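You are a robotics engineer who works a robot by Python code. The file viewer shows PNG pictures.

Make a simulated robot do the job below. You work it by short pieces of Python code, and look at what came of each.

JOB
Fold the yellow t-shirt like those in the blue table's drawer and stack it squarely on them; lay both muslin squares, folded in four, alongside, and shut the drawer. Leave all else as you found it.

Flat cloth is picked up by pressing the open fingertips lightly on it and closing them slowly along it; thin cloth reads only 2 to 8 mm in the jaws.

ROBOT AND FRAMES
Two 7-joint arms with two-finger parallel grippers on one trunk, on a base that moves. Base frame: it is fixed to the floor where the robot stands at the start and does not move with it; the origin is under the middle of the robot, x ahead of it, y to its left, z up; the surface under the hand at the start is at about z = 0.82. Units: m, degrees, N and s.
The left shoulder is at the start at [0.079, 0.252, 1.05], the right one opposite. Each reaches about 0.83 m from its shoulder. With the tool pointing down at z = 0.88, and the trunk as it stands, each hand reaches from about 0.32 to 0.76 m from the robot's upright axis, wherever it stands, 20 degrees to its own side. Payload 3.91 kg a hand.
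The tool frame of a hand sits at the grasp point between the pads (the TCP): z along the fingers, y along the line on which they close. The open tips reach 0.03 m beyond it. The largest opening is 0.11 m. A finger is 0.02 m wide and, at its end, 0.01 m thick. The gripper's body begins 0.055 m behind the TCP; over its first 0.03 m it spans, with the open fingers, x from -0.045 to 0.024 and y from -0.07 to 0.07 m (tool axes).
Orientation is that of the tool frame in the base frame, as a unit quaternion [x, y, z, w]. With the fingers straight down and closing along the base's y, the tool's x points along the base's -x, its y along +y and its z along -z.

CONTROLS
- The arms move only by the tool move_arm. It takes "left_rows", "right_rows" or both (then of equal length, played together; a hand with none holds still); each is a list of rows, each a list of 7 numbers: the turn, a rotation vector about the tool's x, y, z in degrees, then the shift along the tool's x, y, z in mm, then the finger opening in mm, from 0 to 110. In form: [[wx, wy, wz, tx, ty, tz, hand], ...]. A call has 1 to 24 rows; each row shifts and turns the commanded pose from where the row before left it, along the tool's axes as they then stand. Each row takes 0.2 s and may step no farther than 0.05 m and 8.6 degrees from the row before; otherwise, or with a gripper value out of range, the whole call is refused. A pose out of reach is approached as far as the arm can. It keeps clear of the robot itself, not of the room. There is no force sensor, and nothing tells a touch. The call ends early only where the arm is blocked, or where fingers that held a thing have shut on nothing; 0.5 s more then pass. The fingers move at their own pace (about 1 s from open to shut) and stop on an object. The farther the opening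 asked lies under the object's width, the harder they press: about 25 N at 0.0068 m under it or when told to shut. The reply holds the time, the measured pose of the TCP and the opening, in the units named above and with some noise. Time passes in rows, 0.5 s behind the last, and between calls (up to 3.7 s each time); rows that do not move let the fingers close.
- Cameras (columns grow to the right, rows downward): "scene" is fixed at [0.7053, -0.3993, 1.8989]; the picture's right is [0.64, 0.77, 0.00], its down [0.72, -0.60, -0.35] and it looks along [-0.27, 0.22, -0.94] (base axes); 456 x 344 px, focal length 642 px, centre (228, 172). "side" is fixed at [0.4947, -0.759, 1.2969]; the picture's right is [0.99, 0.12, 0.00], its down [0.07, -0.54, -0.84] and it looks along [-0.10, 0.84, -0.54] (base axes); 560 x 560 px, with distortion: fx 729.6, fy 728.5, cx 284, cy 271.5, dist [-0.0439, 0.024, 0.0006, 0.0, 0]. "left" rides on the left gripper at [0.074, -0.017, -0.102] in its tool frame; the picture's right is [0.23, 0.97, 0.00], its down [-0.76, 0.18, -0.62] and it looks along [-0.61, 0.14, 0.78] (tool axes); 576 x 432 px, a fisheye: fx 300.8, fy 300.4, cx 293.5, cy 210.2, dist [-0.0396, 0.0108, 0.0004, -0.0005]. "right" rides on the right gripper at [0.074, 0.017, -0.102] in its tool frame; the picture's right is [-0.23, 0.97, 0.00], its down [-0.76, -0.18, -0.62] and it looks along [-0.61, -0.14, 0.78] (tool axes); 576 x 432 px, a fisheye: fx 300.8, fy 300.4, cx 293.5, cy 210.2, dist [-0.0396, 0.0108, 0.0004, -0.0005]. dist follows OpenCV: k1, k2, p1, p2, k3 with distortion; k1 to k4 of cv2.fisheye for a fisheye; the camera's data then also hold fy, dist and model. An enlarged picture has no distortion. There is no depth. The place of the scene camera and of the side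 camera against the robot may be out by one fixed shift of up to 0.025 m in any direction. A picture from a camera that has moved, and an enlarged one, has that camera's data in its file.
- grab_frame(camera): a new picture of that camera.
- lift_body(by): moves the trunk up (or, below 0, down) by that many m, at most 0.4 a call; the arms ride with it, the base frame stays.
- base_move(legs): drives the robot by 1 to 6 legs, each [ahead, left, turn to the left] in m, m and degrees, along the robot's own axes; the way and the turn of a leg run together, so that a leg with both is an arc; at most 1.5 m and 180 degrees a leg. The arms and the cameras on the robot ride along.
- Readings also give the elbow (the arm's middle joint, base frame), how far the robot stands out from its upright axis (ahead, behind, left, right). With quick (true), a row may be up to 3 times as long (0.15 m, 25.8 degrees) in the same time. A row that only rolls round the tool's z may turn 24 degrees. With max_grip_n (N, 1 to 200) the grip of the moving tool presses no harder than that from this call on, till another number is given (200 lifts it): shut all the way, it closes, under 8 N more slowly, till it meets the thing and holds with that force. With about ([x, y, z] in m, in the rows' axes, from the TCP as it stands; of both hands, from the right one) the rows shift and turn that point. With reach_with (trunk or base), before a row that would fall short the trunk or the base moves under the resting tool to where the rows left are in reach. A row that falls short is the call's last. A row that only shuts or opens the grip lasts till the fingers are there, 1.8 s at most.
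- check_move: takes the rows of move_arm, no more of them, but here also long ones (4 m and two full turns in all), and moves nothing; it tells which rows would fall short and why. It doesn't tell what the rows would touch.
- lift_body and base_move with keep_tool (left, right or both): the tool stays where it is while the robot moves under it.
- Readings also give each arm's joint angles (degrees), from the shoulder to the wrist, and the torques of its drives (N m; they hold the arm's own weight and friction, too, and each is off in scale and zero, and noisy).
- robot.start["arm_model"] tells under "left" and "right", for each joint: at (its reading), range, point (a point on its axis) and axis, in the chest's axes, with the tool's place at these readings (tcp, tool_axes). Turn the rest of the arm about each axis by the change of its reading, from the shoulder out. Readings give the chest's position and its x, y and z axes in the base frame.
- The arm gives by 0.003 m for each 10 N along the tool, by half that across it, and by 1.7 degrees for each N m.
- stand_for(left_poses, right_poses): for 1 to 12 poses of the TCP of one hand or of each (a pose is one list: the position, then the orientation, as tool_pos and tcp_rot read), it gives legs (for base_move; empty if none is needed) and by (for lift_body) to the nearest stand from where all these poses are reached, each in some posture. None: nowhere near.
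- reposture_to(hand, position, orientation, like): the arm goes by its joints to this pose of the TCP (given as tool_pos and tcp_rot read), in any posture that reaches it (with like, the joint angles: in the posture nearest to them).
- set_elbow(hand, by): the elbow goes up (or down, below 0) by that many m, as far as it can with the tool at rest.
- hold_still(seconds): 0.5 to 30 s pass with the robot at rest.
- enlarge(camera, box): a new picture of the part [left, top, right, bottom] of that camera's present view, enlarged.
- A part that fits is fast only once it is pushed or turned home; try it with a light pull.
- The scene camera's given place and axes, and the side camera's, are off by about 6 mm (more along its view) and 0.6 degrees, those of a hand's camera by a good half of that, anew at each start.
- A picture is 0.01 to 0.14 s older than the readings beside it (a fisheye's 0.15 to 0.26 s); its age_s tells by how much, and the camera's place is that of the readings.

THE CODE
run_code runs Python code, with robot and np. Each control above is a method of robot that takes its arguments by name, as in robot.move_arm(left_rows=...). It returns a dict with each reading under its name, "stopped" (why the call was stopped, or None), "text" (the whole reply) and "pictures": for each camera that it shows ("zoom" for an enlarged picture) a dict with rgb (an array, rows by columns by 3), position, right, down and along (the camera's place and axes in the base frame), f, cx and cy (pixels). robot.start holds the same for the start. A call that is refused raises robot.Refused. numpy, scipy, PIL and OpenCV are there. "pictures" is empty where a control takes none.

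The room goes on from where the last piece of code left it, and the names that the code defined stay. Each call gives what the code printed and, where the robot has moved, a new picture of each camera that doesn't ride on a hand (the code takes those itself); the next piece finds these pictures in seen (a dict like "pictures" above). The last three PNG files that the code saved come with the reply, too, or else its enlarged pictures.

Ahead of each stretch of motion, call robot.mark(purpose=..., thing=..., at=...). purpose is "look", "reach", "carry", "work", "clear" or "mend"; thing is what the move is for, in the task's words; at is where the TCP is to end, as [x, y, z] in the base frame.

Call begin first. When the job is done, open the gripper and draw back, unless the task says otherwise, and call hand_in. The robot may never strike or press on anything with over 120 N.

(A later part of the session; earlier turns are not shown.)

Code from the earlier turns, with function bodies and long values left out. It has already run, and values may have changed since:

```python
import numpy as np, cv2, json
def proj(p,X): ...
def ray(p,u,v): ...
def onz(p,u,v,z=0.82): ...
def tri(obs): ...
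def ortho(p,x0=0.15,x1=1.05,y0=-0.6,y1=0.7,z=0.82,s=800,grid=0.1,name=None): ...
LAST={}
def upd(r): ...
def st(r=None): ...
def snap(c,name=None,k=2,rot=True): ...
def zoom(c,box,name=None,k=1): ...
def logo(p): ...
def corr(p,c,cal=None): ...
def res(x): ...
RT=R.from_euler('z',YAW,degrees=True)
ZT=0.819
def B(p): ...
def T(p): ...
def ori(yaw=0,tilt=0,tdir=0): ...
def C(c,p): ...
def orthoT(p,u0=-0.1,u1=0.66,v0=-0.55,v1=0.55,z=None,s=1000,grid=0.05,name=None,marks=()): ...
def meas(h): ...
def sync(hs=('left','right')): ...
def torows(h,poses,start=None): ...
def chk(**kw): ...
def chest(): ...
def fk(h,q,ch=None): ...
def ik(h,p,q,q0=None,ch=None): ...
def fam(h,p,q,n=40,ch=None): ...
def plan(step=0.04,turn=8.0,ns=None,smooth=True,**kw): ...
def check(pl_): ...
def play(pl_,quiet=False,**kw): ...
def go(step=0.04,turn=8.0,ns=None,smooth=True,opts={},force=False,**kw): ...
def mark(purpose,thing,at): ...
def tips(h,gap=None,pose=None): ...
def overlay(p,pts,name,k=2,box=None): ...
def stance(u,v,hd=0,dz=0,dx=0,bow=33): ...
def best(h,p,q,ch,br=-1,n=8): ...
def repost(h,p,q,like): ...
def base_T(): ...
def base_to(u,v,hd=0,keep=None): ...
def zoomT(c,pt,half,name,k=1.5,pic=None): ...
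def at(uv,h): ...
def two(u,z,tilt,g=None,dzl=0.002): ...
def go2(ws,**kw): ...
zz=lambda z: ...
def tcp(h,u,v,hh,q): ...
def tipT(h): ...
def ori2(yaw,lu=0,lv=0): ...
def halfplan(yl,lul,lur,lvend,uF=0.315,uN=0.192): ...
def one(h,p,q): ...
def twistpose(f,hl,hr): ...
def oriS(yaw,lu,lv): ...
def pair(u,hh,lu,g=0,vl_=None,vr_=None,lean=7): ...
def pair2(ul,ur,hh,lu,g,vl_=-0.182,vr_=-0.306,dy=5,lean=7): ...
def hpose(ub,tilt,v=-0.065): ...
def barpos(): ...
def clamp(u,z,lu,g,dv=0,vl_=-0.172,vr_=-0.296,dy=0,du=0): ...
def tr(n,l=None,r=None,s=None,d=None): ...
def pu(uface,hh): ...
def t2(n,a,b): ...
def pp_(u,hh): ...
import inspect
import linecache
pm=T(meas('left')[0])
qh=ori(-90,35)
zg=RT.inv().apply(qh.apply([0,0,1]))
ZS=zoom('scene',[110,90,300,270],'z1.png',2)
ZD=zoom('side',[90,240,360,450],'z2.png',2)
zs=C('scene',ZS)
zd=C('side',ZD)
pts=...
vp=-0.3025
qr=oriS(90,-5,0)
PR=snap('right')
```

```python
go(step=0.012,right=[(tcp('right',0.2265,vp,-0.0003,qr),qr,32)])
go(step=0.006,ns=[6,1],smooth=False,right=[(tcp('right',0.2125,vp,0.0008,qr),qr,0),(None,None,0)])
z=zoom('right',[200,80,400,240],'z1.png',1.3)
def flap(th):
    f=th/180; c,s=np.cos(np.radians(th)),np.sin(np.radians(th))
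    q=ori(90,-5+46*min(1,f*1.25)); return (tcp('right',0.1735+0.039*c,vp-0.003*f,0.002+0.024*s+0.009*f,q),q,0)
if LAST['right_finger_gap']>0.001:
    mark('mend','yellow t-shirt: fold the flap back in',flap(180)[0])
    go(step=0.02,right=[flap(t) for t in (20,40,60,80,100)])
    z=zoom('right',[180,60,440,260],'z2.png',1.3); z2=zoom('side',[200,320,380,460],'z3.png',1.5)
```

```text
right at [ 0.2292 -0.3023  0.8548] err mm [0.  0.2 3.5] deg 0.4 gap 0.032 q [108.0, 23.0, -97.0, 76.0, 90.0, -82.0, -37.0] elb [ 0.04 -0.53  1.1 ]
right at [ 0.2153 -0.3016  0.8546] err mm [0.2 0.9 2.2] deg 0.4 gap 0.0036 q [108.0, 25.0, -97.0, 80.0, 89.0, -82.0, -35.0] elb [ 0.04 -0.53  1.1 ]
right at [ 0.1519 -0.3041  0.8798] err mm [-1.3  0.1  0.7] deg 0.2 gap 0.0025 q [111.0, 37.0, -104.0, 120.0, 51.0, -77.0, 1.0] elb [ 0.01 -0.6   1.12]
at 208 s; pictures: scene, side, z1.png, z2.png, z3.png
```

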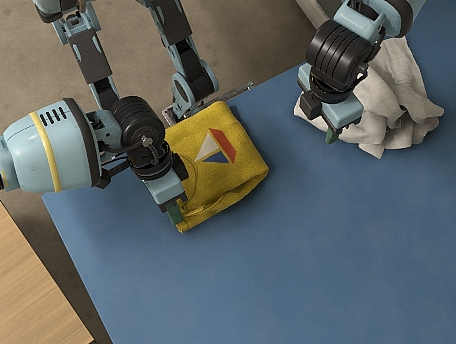

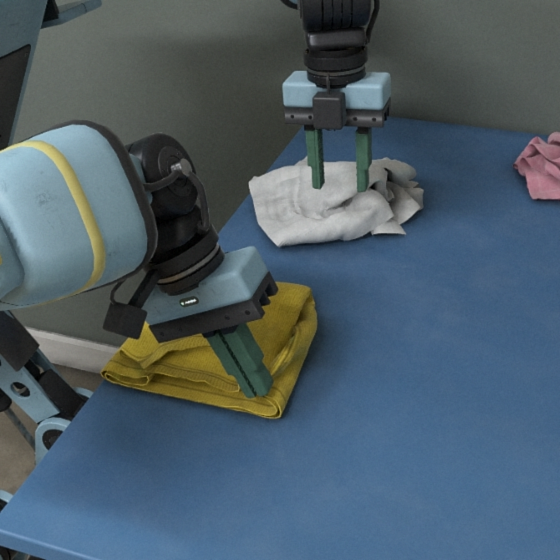

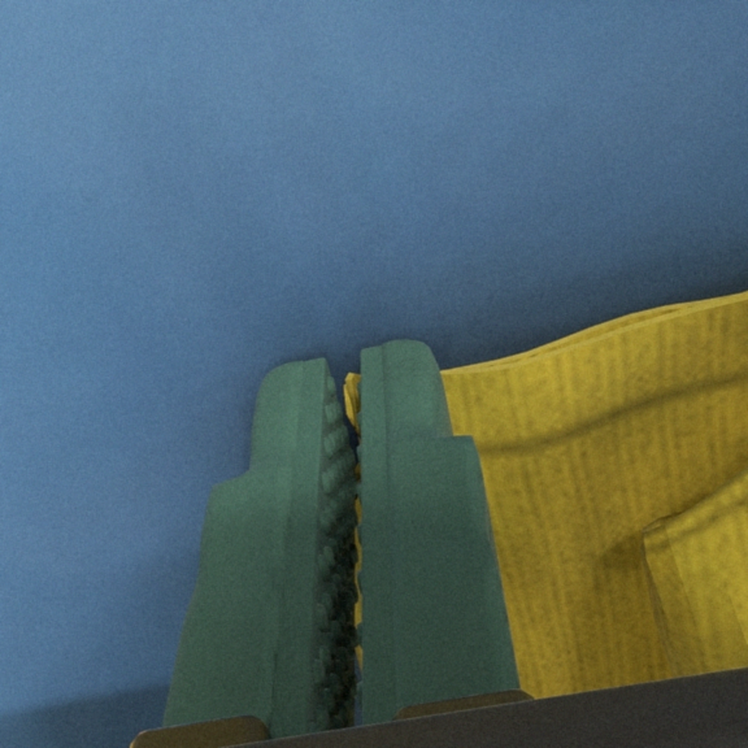

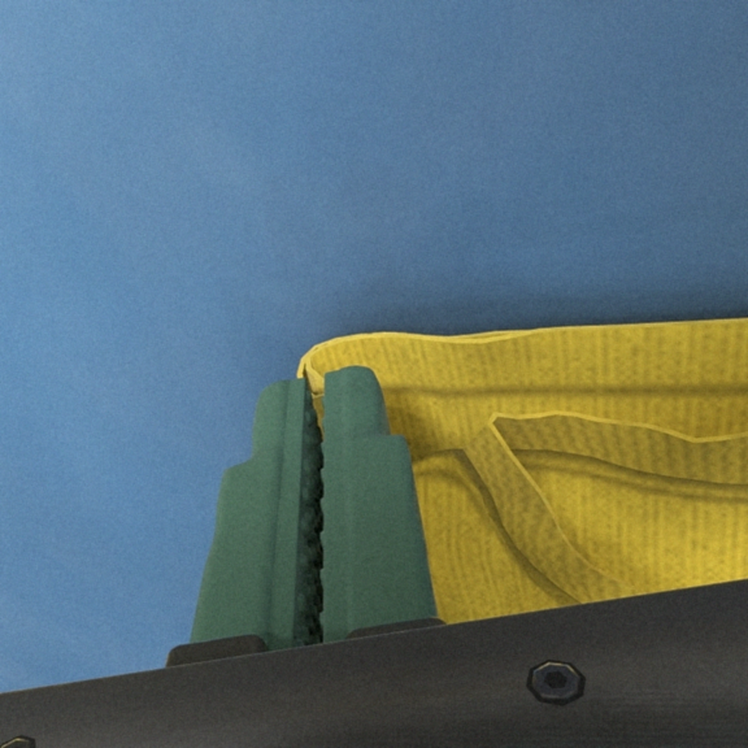

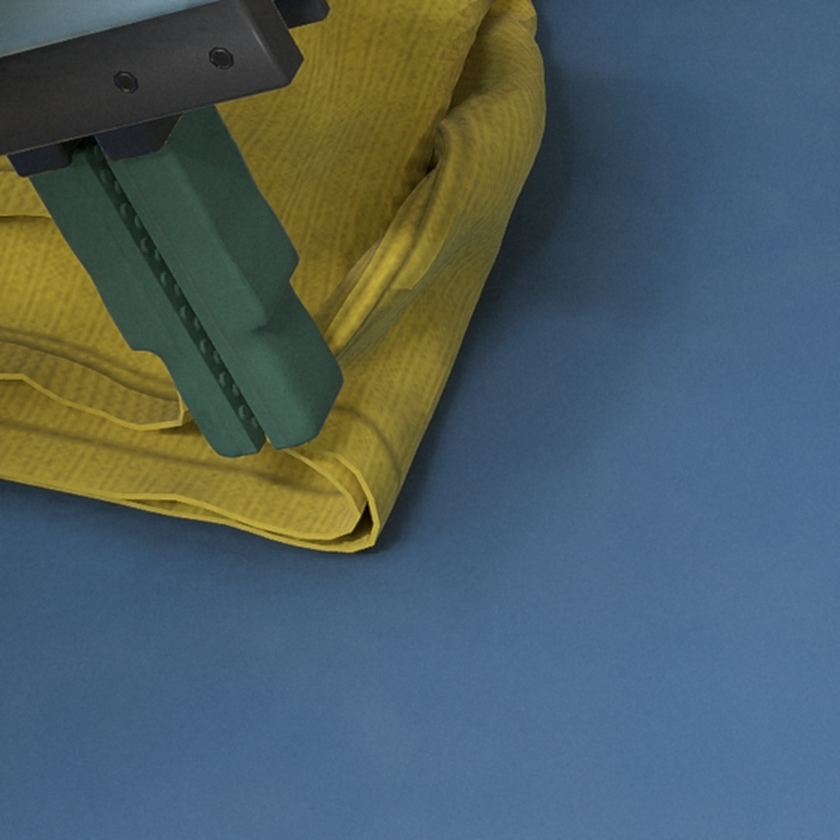

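```python
qr2=oriS(90,-5,33); ql=oriS(-90,-4,-12)
Lw=[(tcp('left',0.172,-0.16,0.09,ql),ql,44),(tcp('left',0.172,-0.250,0.045,ql),ql,44),(tcp('left',0.172,-0.250,0.005,ql),ql,44)]
Rw=[(tcp('right',0.195,-0.305,0.024,oriS(90,10,15)),oriS(90,10,15),0),(tcp('right',0.2125,-0.307,0.011,qr2),qr2,0),(None,None,0)]
print(check(plan(left=Lw,right=Rw)))
print(tipT('right'),base_T())
print([ (j['range']) for j in robot.start['arm_model']['left']['joints']] if 'joints' in robot.start['arm_model']['left'] else robot.start['arm_model']['left'])
```

```text
every row is in reach
[ 0.16551613 -0.30413516  0.03139139] [-0.33394123 -0.16961658  0.        ]
{'at': [149.57, 15.27, -85.48, 96.03, -63.13, 98.1, -96.07], 'range': [[-66.0, 170.0], [-23.0, 147.0], [-147.0, 147.0], [2.0, 144.0], [-164.0, 164.0], [-115.0, 115.0], [-172.0, 172.0]], 'point': [[0.02, 0.182, 0.0], [0.02, 0.252, 0.0], [0.0688, 0.2783, 0.083], [0.1846, 0.3108, 0.2848], [0.2007, 0.2189, 0.3279], [0.2035, 0.0134, 0.365], [0.2335, 0.0133, 0.3189]], 'axis': [[0.0, -1.0, 0.0], [-0.8622, 0.0, 0.5065], [-0.4886, -0.2634, -0.8318], [0.8701, -0.076, -0.487], [-0.0134, 0.984, -0.1775], [0.8328, 0.1093, 0.5427], [-0.546, 0.0005, 0.8378]], 'slides': [False, False, False, False, False, False, False], 'tcp': [0.3072, 0.0133, 0.2058], 'tool_axes': [[-0.8378, -0.0036, -0.546], [-0.0028, 1.0, -0.0024], [0.546, -0.0005, -0.8378]]}
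at 208 s; pictures: scene, side
```

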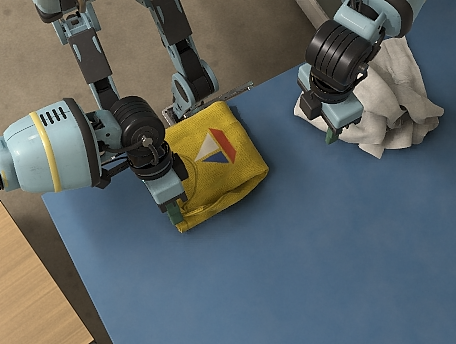

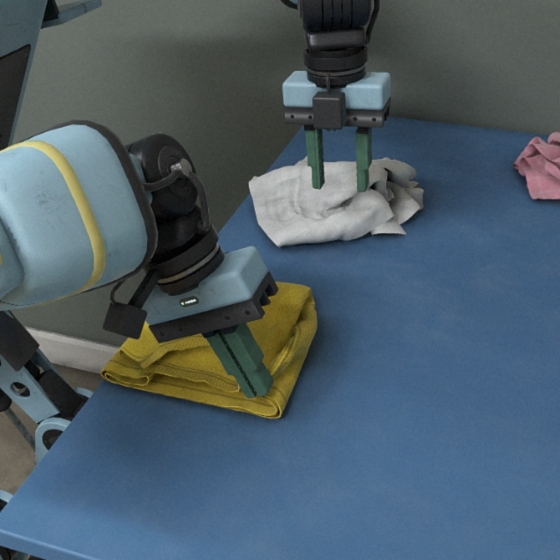

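```python
qr2=oriS(90,-5,22); ql=oriS(-90,-4,-12)
mark('mend','yellow t-shirt: lift the shoulder off the flap',tcp('left',0.172,-0.25,0.005,ql))
go(step=0.04,left=[(tcp('left',0.172,-0.16,0.09,ql),ql,44),(tcp('left',0.171,-0.248,0.035,ql),ql,44)],
   right=[(tcp('right',0.197,-0.304,0.022,oriS(90,8,12)),oriS(90,8,12),0),(tcp('right',0.2135,-0.305,0.009,qr2),qr2,0)])
PL=snap('left'); z=zoom('left',[190,60,430,260],'z1.png',1.5); z2=zoom('side',[200,290,380,460],'z2.png',1.5)
orthoT(C('left',PL),0.10,0.26,-0.33,-0.15,s=4000,z=ZT+0.009,grid=0.02,name='o1.png');
```

```text
left at [ 0.1721 -0.2418  0.8893] err mm [-0.9 -0.1  0.2] deg 0.2 gap 0.0425 q [116.0, 3.0, -104.0, 75.0, 102.0, -66.0, -21.0] elb [0.06 0.07 1.15]
right at [ 0.2159 -0.3161  0.859 ] err mm [-0.   0.2  0.6] deg 0.4 gap 0.0025 q [104.0, 36.0, -93.0, 83.0, 102.0, -67.0, -47.0] elb [ 0.01 -0.59  1.09]
at 211 s; pictures: scene, side, z1.png, z2.png, o1.png
```

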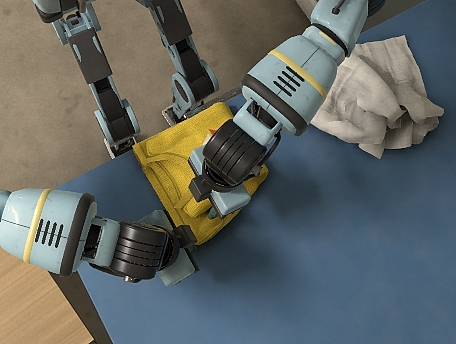

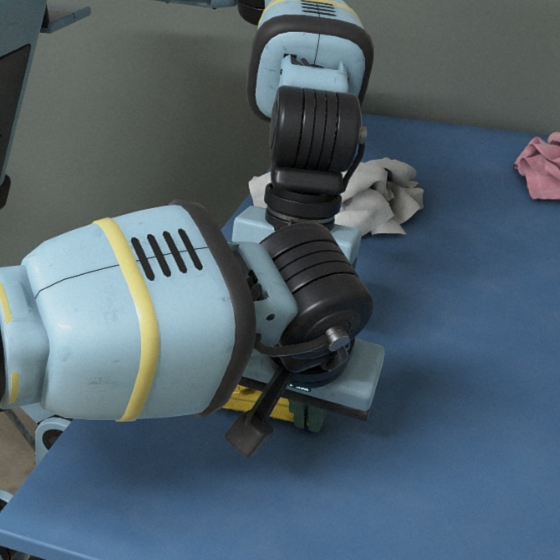

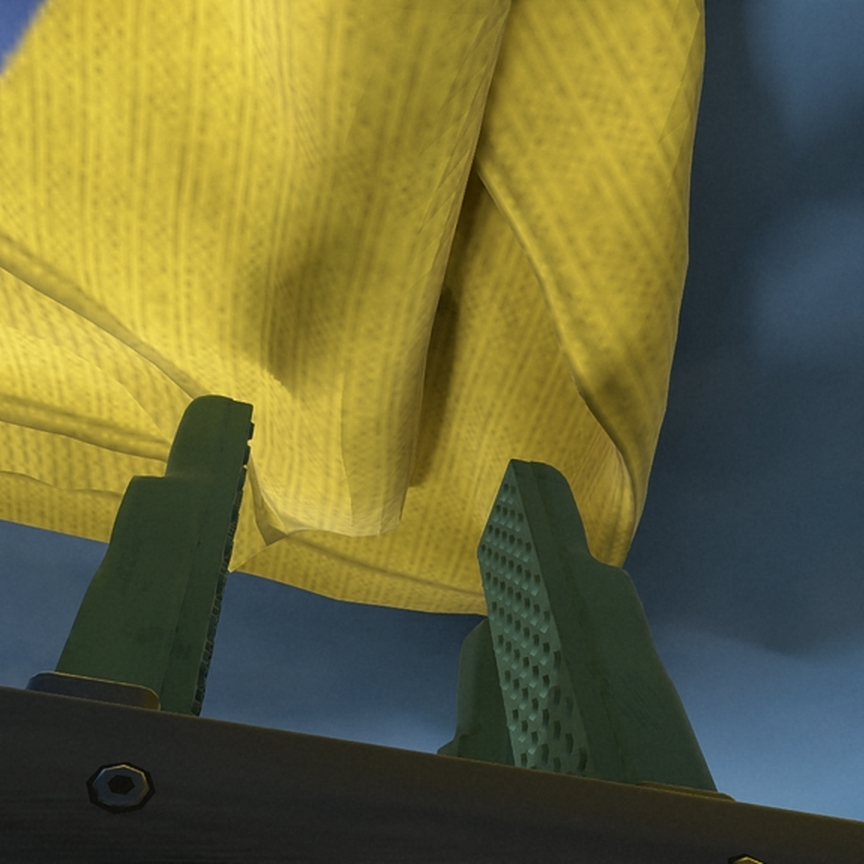

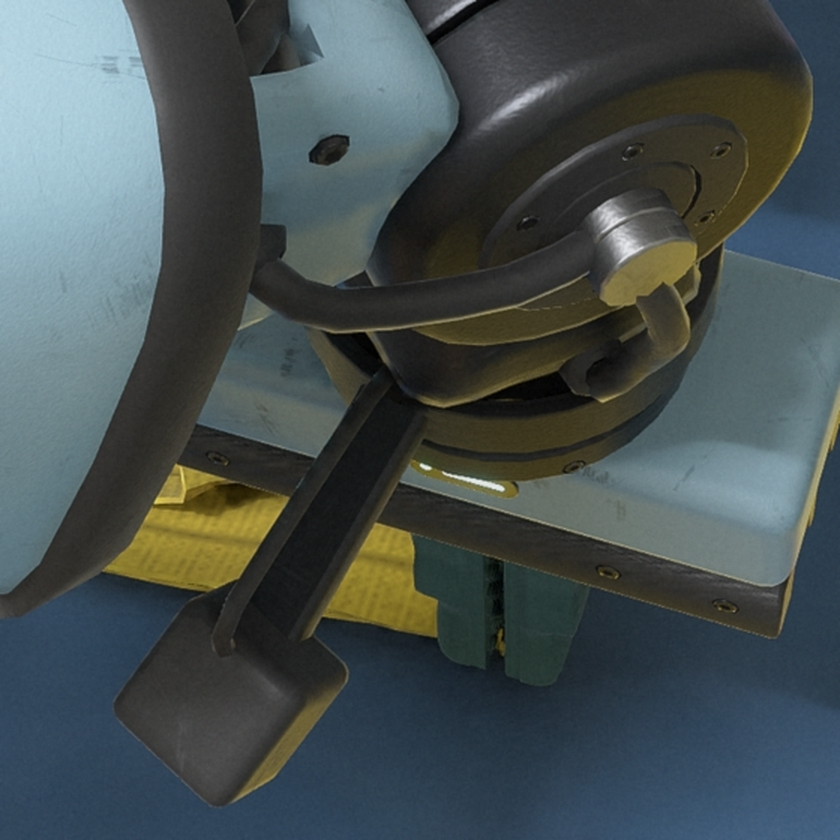

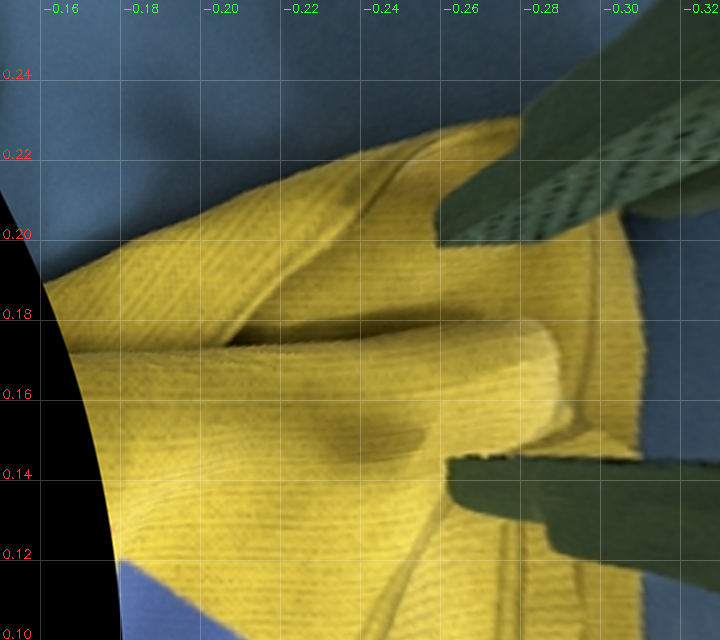

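```python
ql=oriS(-90,-4,-9)
go(step=0.015,left=[(tcp('left',0.169,-0.257,0.0068,ql),ql,37)],ns=[3])
print(tipT('left'))
z=zoom('left',[190,60,430,260],'z1.png',1.5)
```

```text
left at [ 0.1699 -0.2518  0.8613] err mm [-1.2  0.5  0.1] deg 0.1 gap 0.0364 q [113.0, -1.0, -106.0, 70.0, 101.0, -67.0, -21.0] elb [0.06 0.05 1.13]
[ 0.16776426 -0.25649298  0.00694498]
at 212 s; pictures: scene, side, z1.png
```

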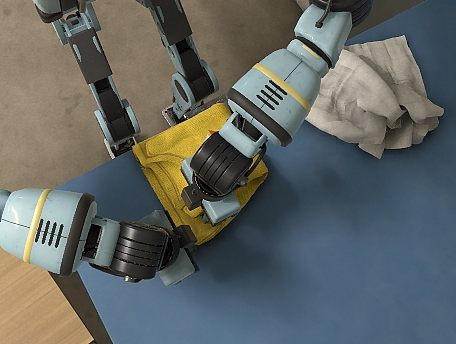

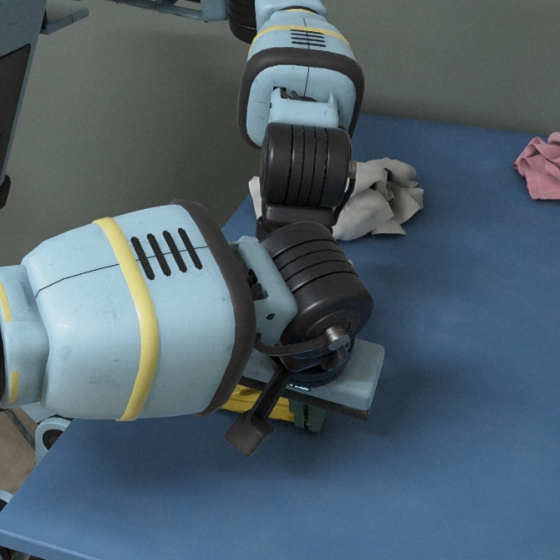

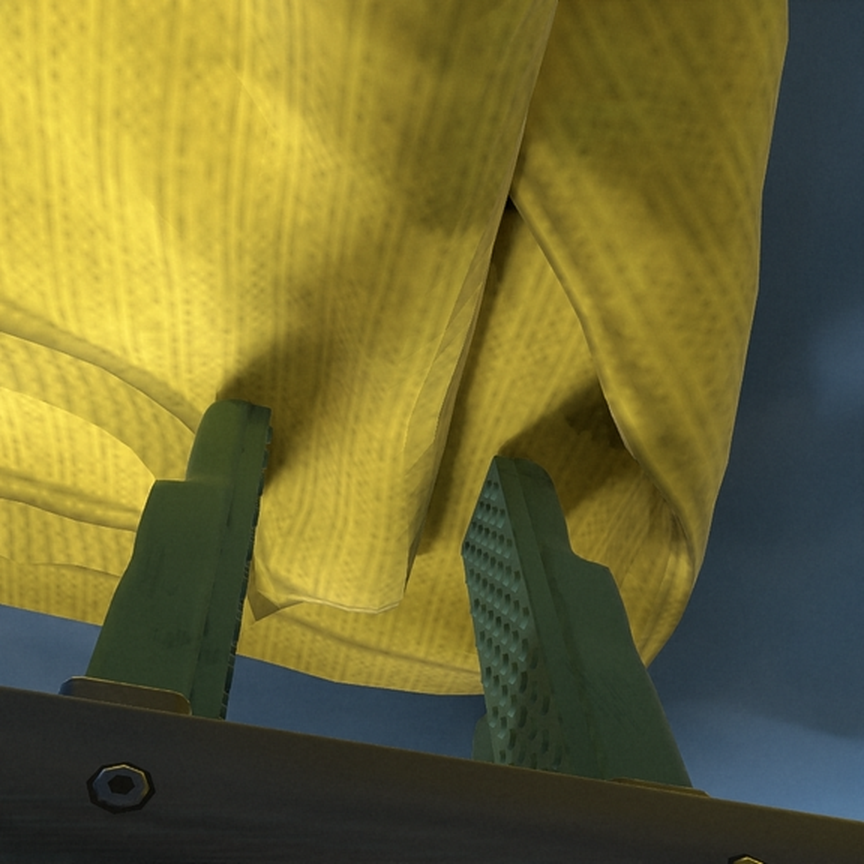

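```python
go(step=0.006,ns=[1,6,1],smooth=False,left=[(tcp('left',0.169,-0.257,0.0058,ql),ql,37),(tcp('left',0.154,-0.257,0.0068,ql),ql,0),(None,None,0)])
z=zoom('left',[190,60,430,260],'z1.png',1.2)
q2=oriS(-90,0,-18)
if LAST['left_finger_gap']>0.001:
    go(step=0.015,left=[(tcp('left',0.146,-0.250,0.035,q2),q2,0)])
    PL=snap('left','l.png'); PR=snap('right','r.png')
```

```text
left at [ 0.1548 -0.2522  0.8619] err mm [-1.3  0.1  0.7] deg 0.2 gap 0.0058 q [114.0, 0.0, -106.0, 75.0, 100.0, -67.0, -18.0] elb [0.06 0.05 1.13]
left at [ 0.1448 -0.2402  0.8882] err mm [-1.2  0.6 -0.1] deg 0.2 gap 0.0054 q [117.0, 9.0, -106.0, 88.0, 96.0, -57.0, -12.0] elb [0.06 0.1  1.15]
at 215 s; pictures: scene, side, z1.png, l.png, r.png
```

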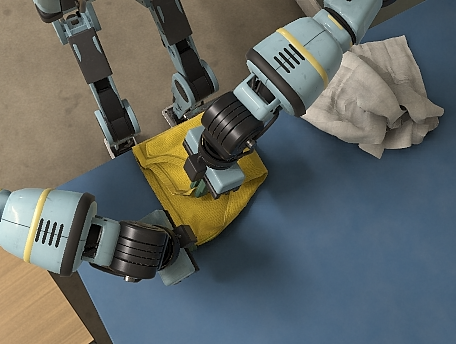

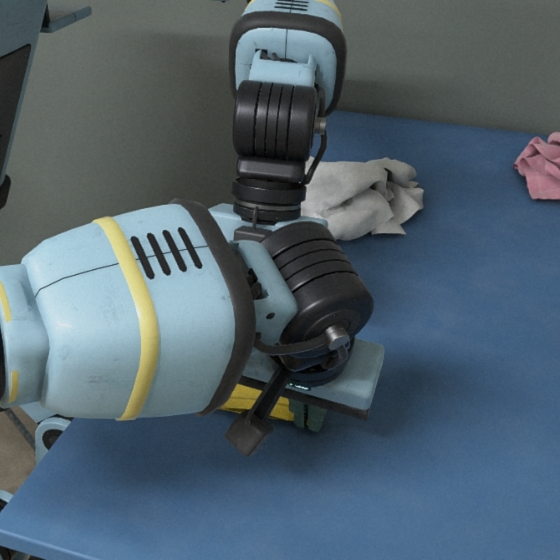

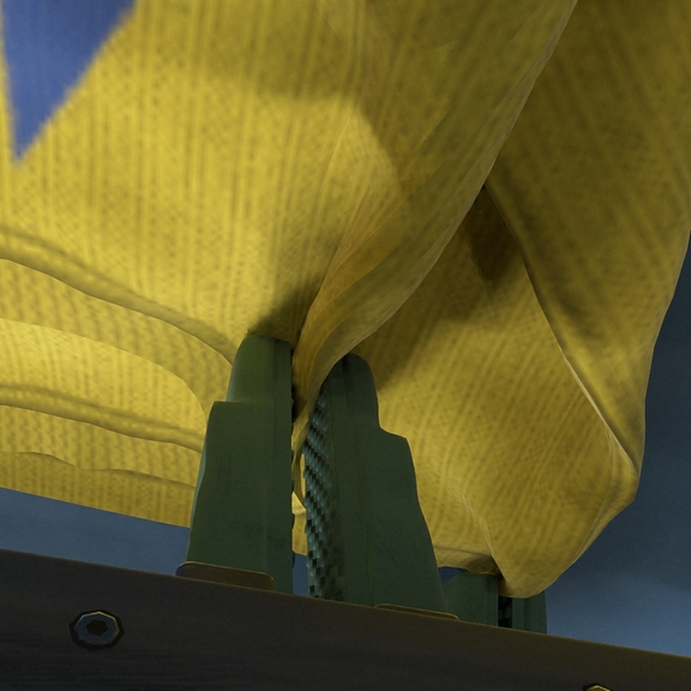

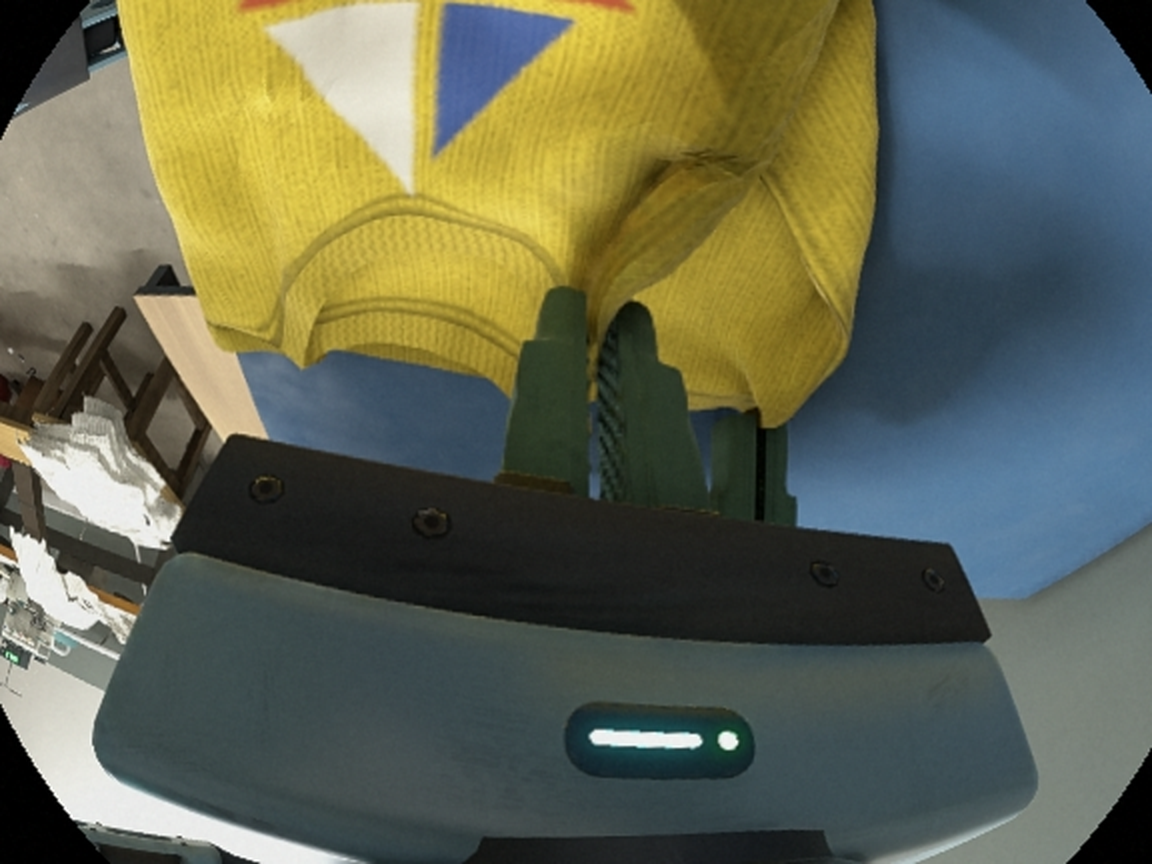

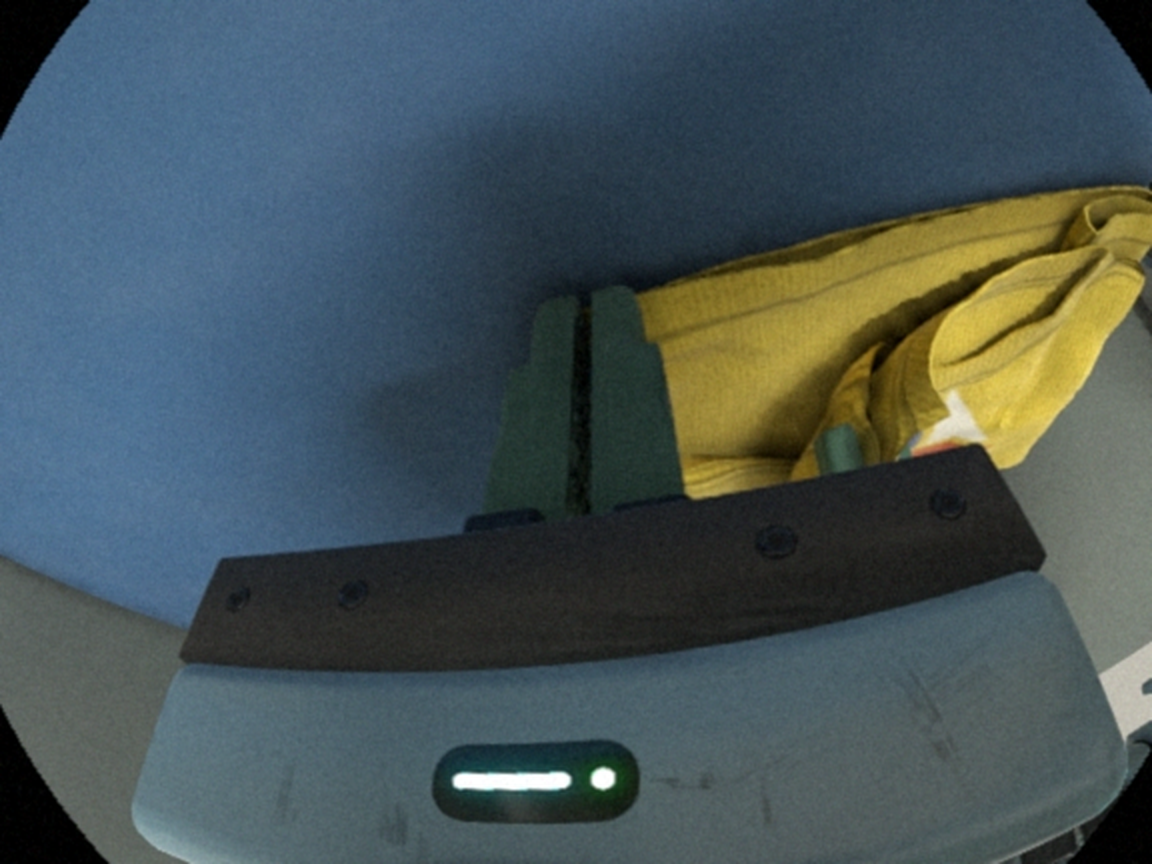

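```python
q2=oriS(-90,0,-30)
def flap(th):
    f=th/180; c,s=np.cos(np.radians(th)),np.sin(np.radians(th))
    q=oriS(90,-5+43*min(1,f*1.2),22-12*min(1,f*2)); return (tcp('right',0.1735+0.040*c,-0.304+0.004*f,0.009+0.020*s+0.004*f,q),q,0)
mark('mend','yellow t-shirt: fold the flap back in',flap(180)[0])
Lh=(tcp('left',0.136,-0.233,0.080,q2),q2,0); qm=oriS(-90,0,-25)
ths=(8,30,60,90,115,140)
go(step=0.02,left=[(tcp('left',0.141,-0.243,0.060,qm),qm,0)]+[Lh]*5,right=[flap(t) for t in ths])
PL=snap('left','l.png'); PR=snap('right','r.png'); z=zoom('scene',[120,110,290,260],'z1.png',2)
```

```text
left at [ 0.1342 -0.2179  0.9315] err mm [-1.8  0.1  0.7] deg 0.2 gap 0.0054 q [116.0, 20.0, -100.0, 100.0, 95.0, -51.0, -13.0] elb [0.05 0.17 1.15]
right at [ 0.1254 -0.3056  0.871 ] err mm [-0.5  0.5  0.2] deg 0.4 gap 0.0025 q [105.0, 45.0, -105.0, 130.0, 33.0, -69.0, 6.0] elb [-0.02 -0.64  1.1 ]
at 218 s; pictures: scene, side, l.png, r.png, z1.png
```

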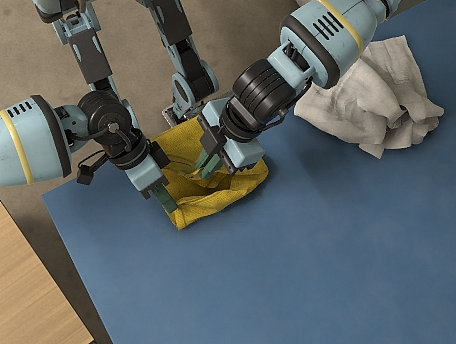

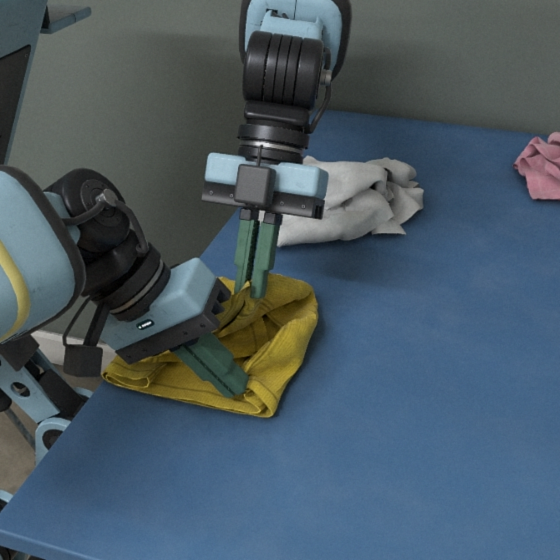

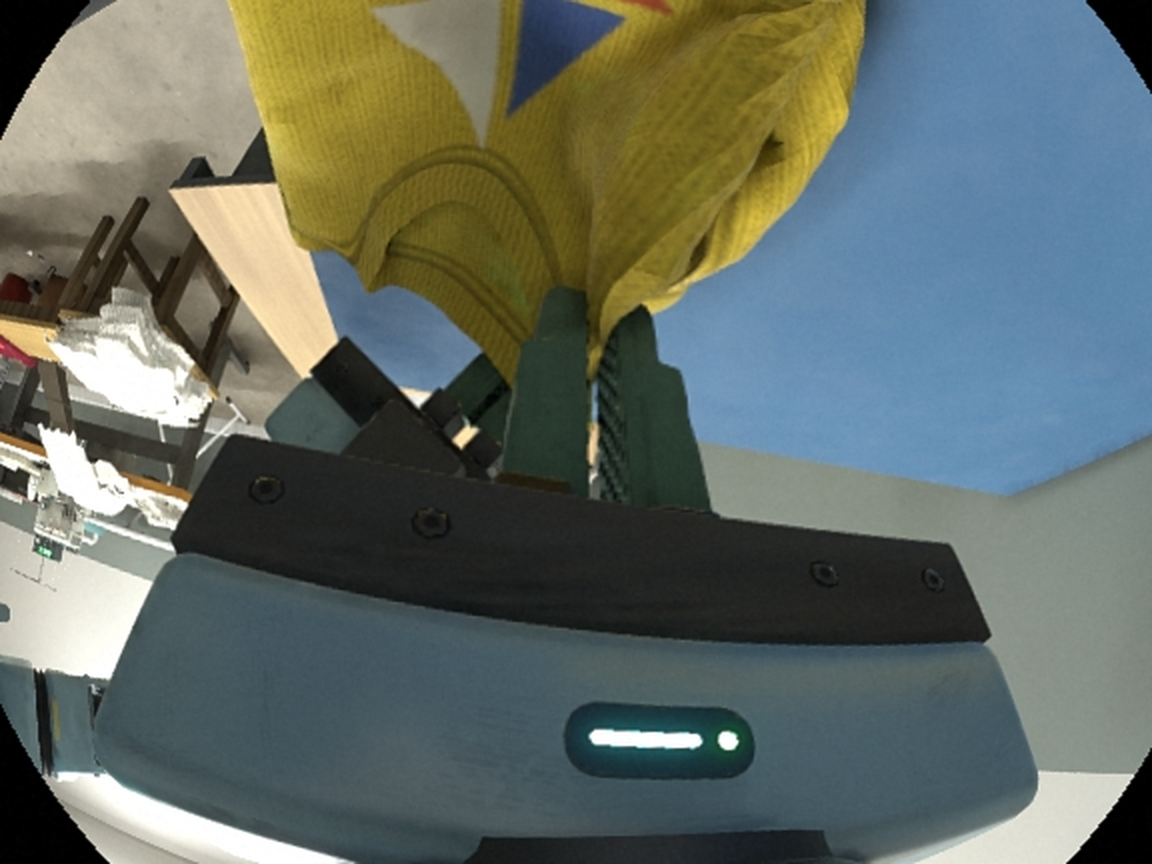

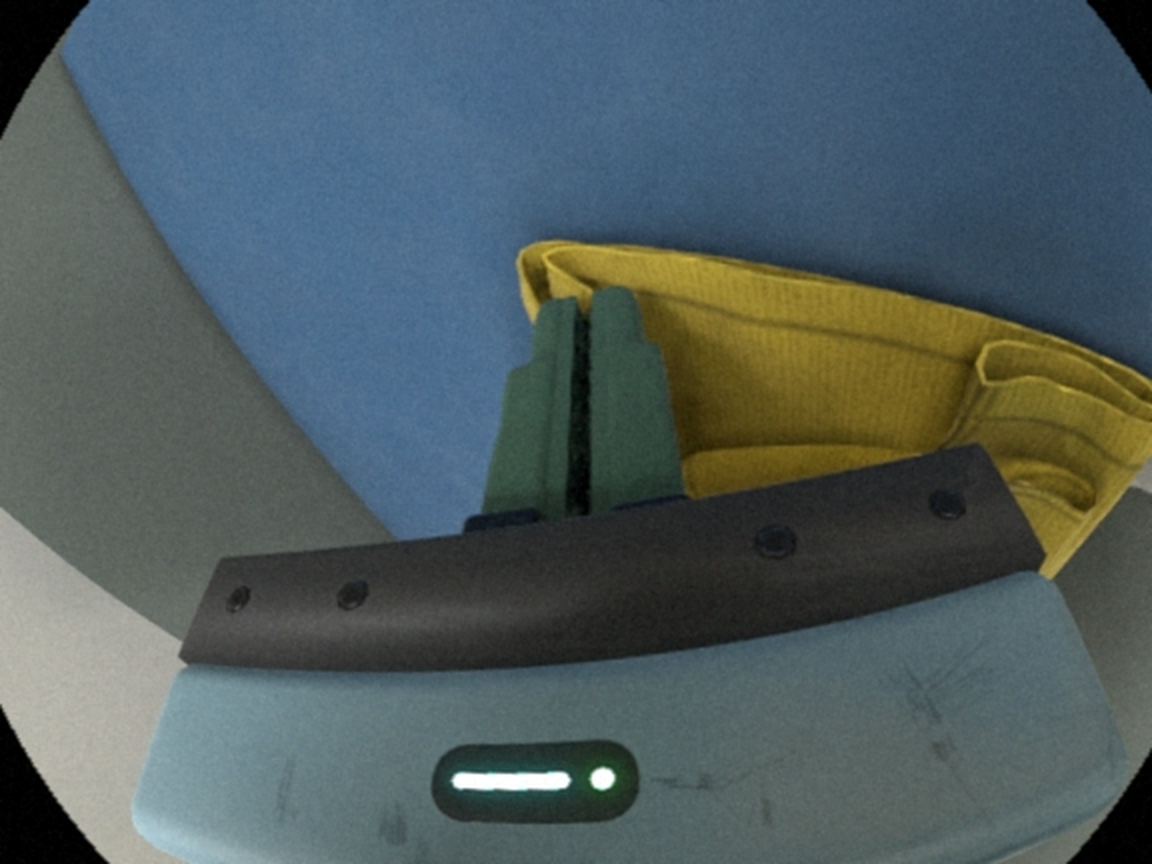

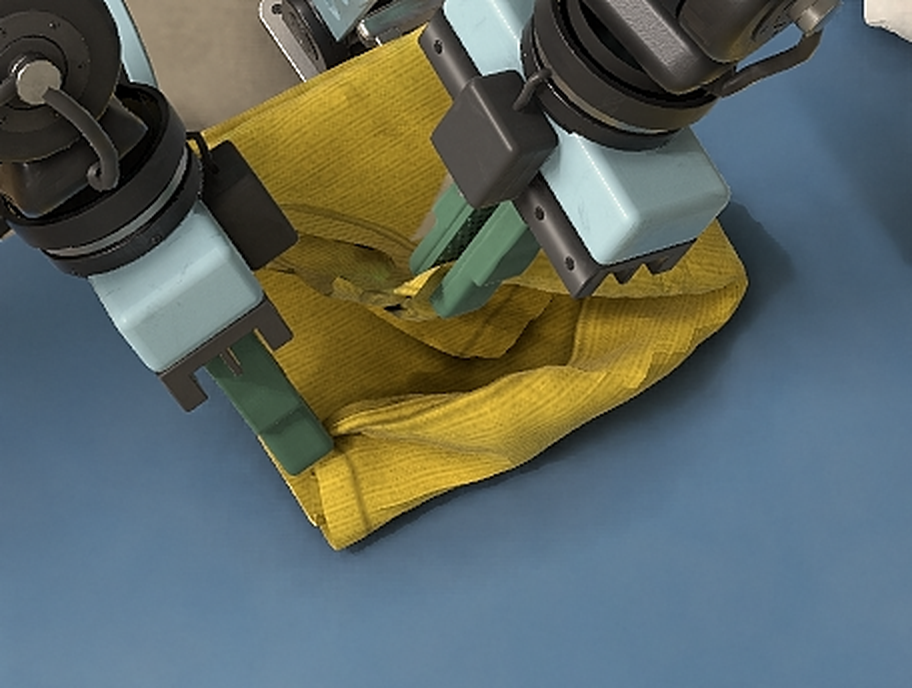

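```python
qe=oriS(90,38,10)
go(step=0.012,right=[(tcp('right',0.133,-0.3015,0.020,qe),qe,0),(tcp('right',0.128,-0.3025,0.013,qe),qe,0)])
z=zoom('scene',[120,110,290,260],'z1.png',2); z2=zoom('side',[180,250,350,430],'z2.png',1.8)
orthoT(C('scene',z),0.0,0.24,-0.35,-0.08,s=3000,z=ZT+0.010,grid=0.02,name='o1.png');
```

```text
right at [ 0.1096 -0.3066  0.859 ] err mm [-0.2  1.1  1. ] deg 0.1 gap 0.0025 q [102.0, 45.0, -106.0, 132.0, 25.0, -71.0, 9.0] elb [-0.03 -0.64  1.08]
at 219 s; pictures: scene, side, z1.png, z2.png, o1.png
```

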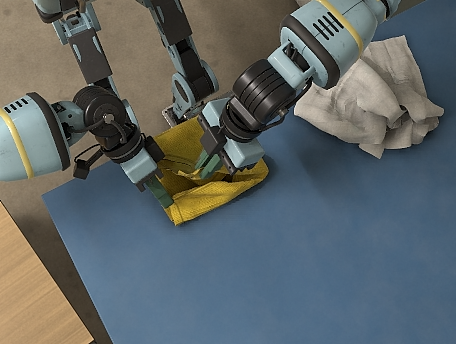

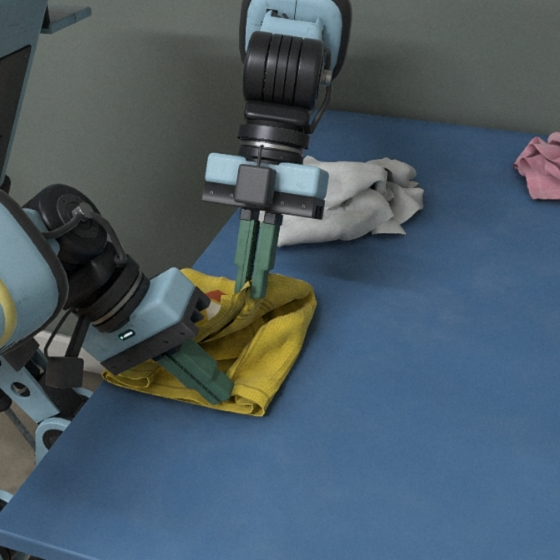

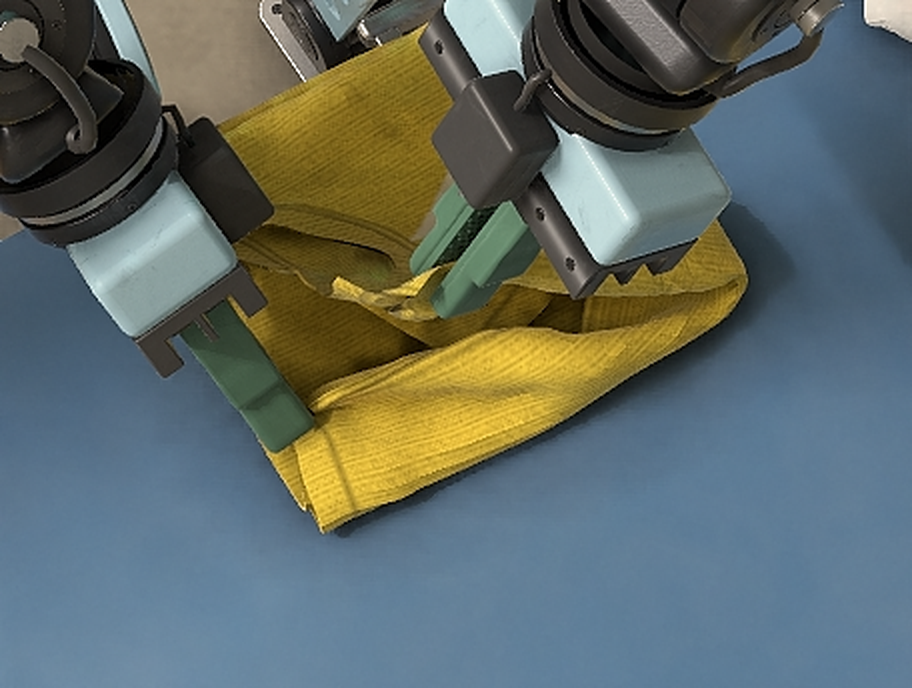

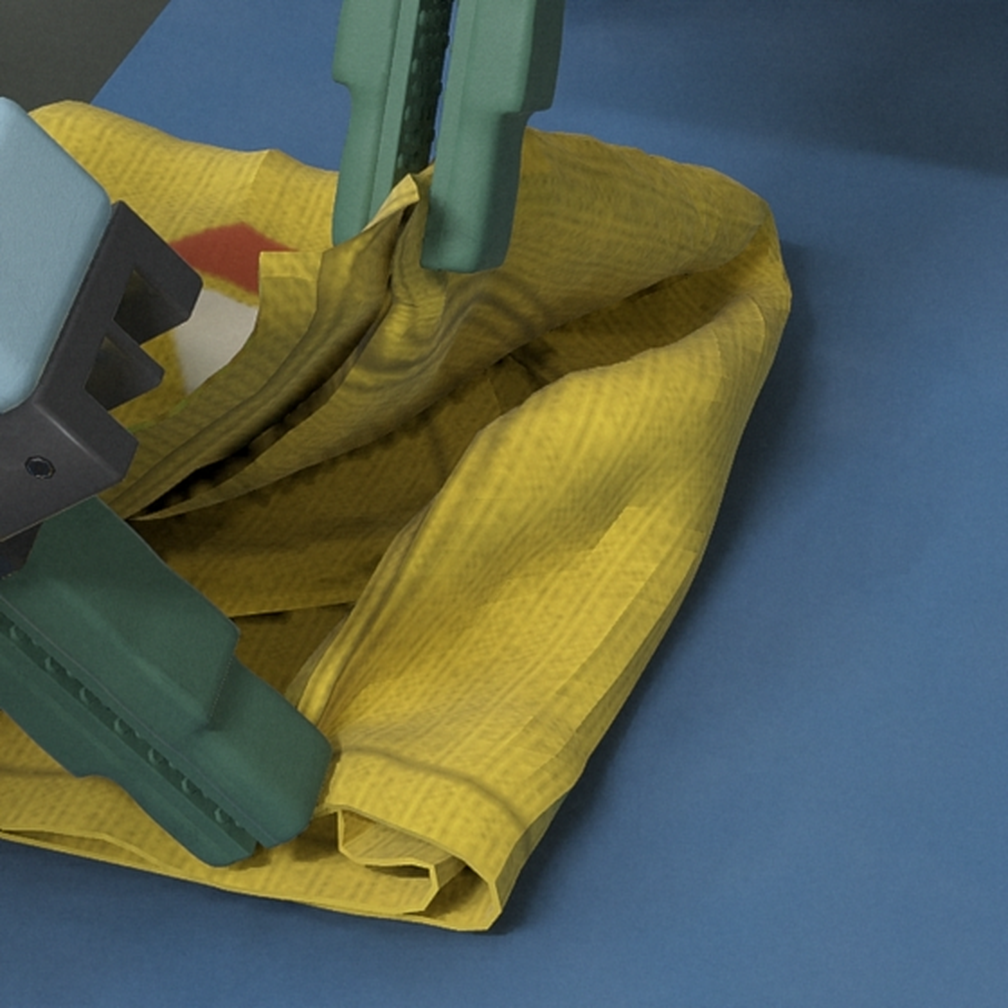

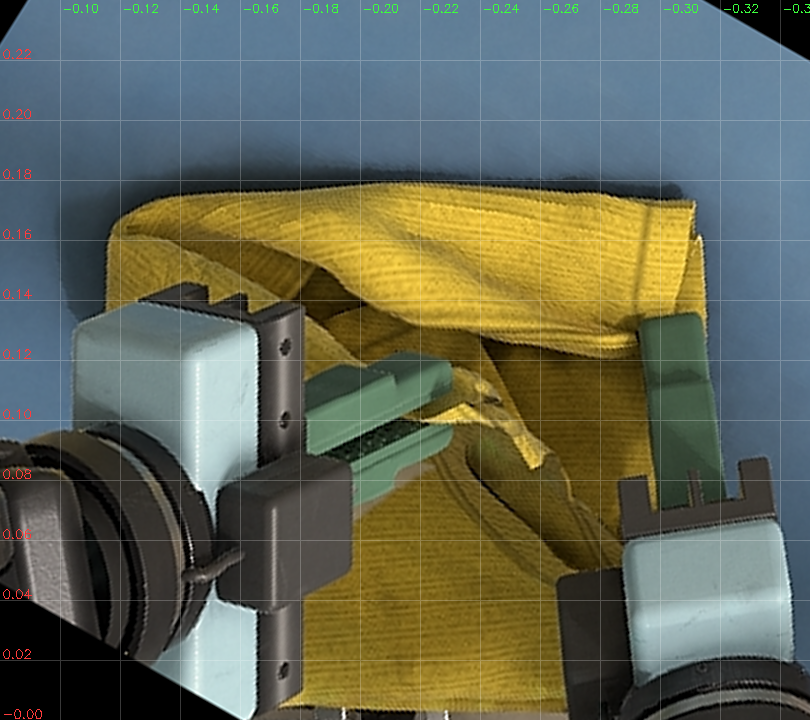

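```python
qe=oriS(90,38,10); qe2=oriS(90,33,12); q2=oriS(-90,0,-30)
Lh=(tcp('left',0.136,-0.233,0.080,q2),q2,0)
qa=oriS(-90,-10,-22); qb=oriS(-90,-22,-13)
Lw=[Lh,Lh,Lh,Lh,(tcp('left',0.148,-0.251,0.052,qa),qa,0),(tcp('left',0.153,-0.259,0.026,qb),qb,0)]
Rw=[(tcp('right',0.126,-0.307,0.014,qe),qe,0),(tcp('right',0.126,-0.307,0.018,qe),qe,16),(tcp('right',0.108,-0.311,0.022,qe2),qe2,16),(tcp('right',0.095,-0.345,0.045,oriS(90,25,12)),oriS(90,25,12),16),
    (tcp('right',0.10,-0.40,0.075,oriS(80,15,8)),oriS(80,15,8),30),(tcp('right',0.10,-0.42,0.09,oriS(70,10,4)),oriS(70,10,4),40)]
mark('mend','yellow t-shirt: lay the shoulder back',Lw[-1][0])
go(step=[0.01,0.01,0.012,0.025,0.025,0.015],ns=[1,2,2,2,2,2],left=Lw,right=Rw)
z=zoom('scene',[120,110,290,260],'z1.png',2); z2=zoom('side',[160,250,350,430],'z2.png',1.8); PL=snap('left','l.png')
```

```text
left at [ 0.1624 -0.2522  0.8782] err mm [-1.5  0.   0.3] deg 0.1 gap 0.0054 q [110.0, -2.0, -100.0, 57.0, 116.0, -79.0, -32.0] elb [0.06 0.04 1.11]
right at [ 0.095  -0.4215  0.9418] err mm [0.1 0.5 0.6] deg 0.3 gap 0.0396 q [122.0, 62.0, -101.0, 128.0, 81.0, -76.0, -3.0] elb [-0.09 -0.7   1.16]
at 222 s; pictures: scene, side, z1.png, z2.png, l.png
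```

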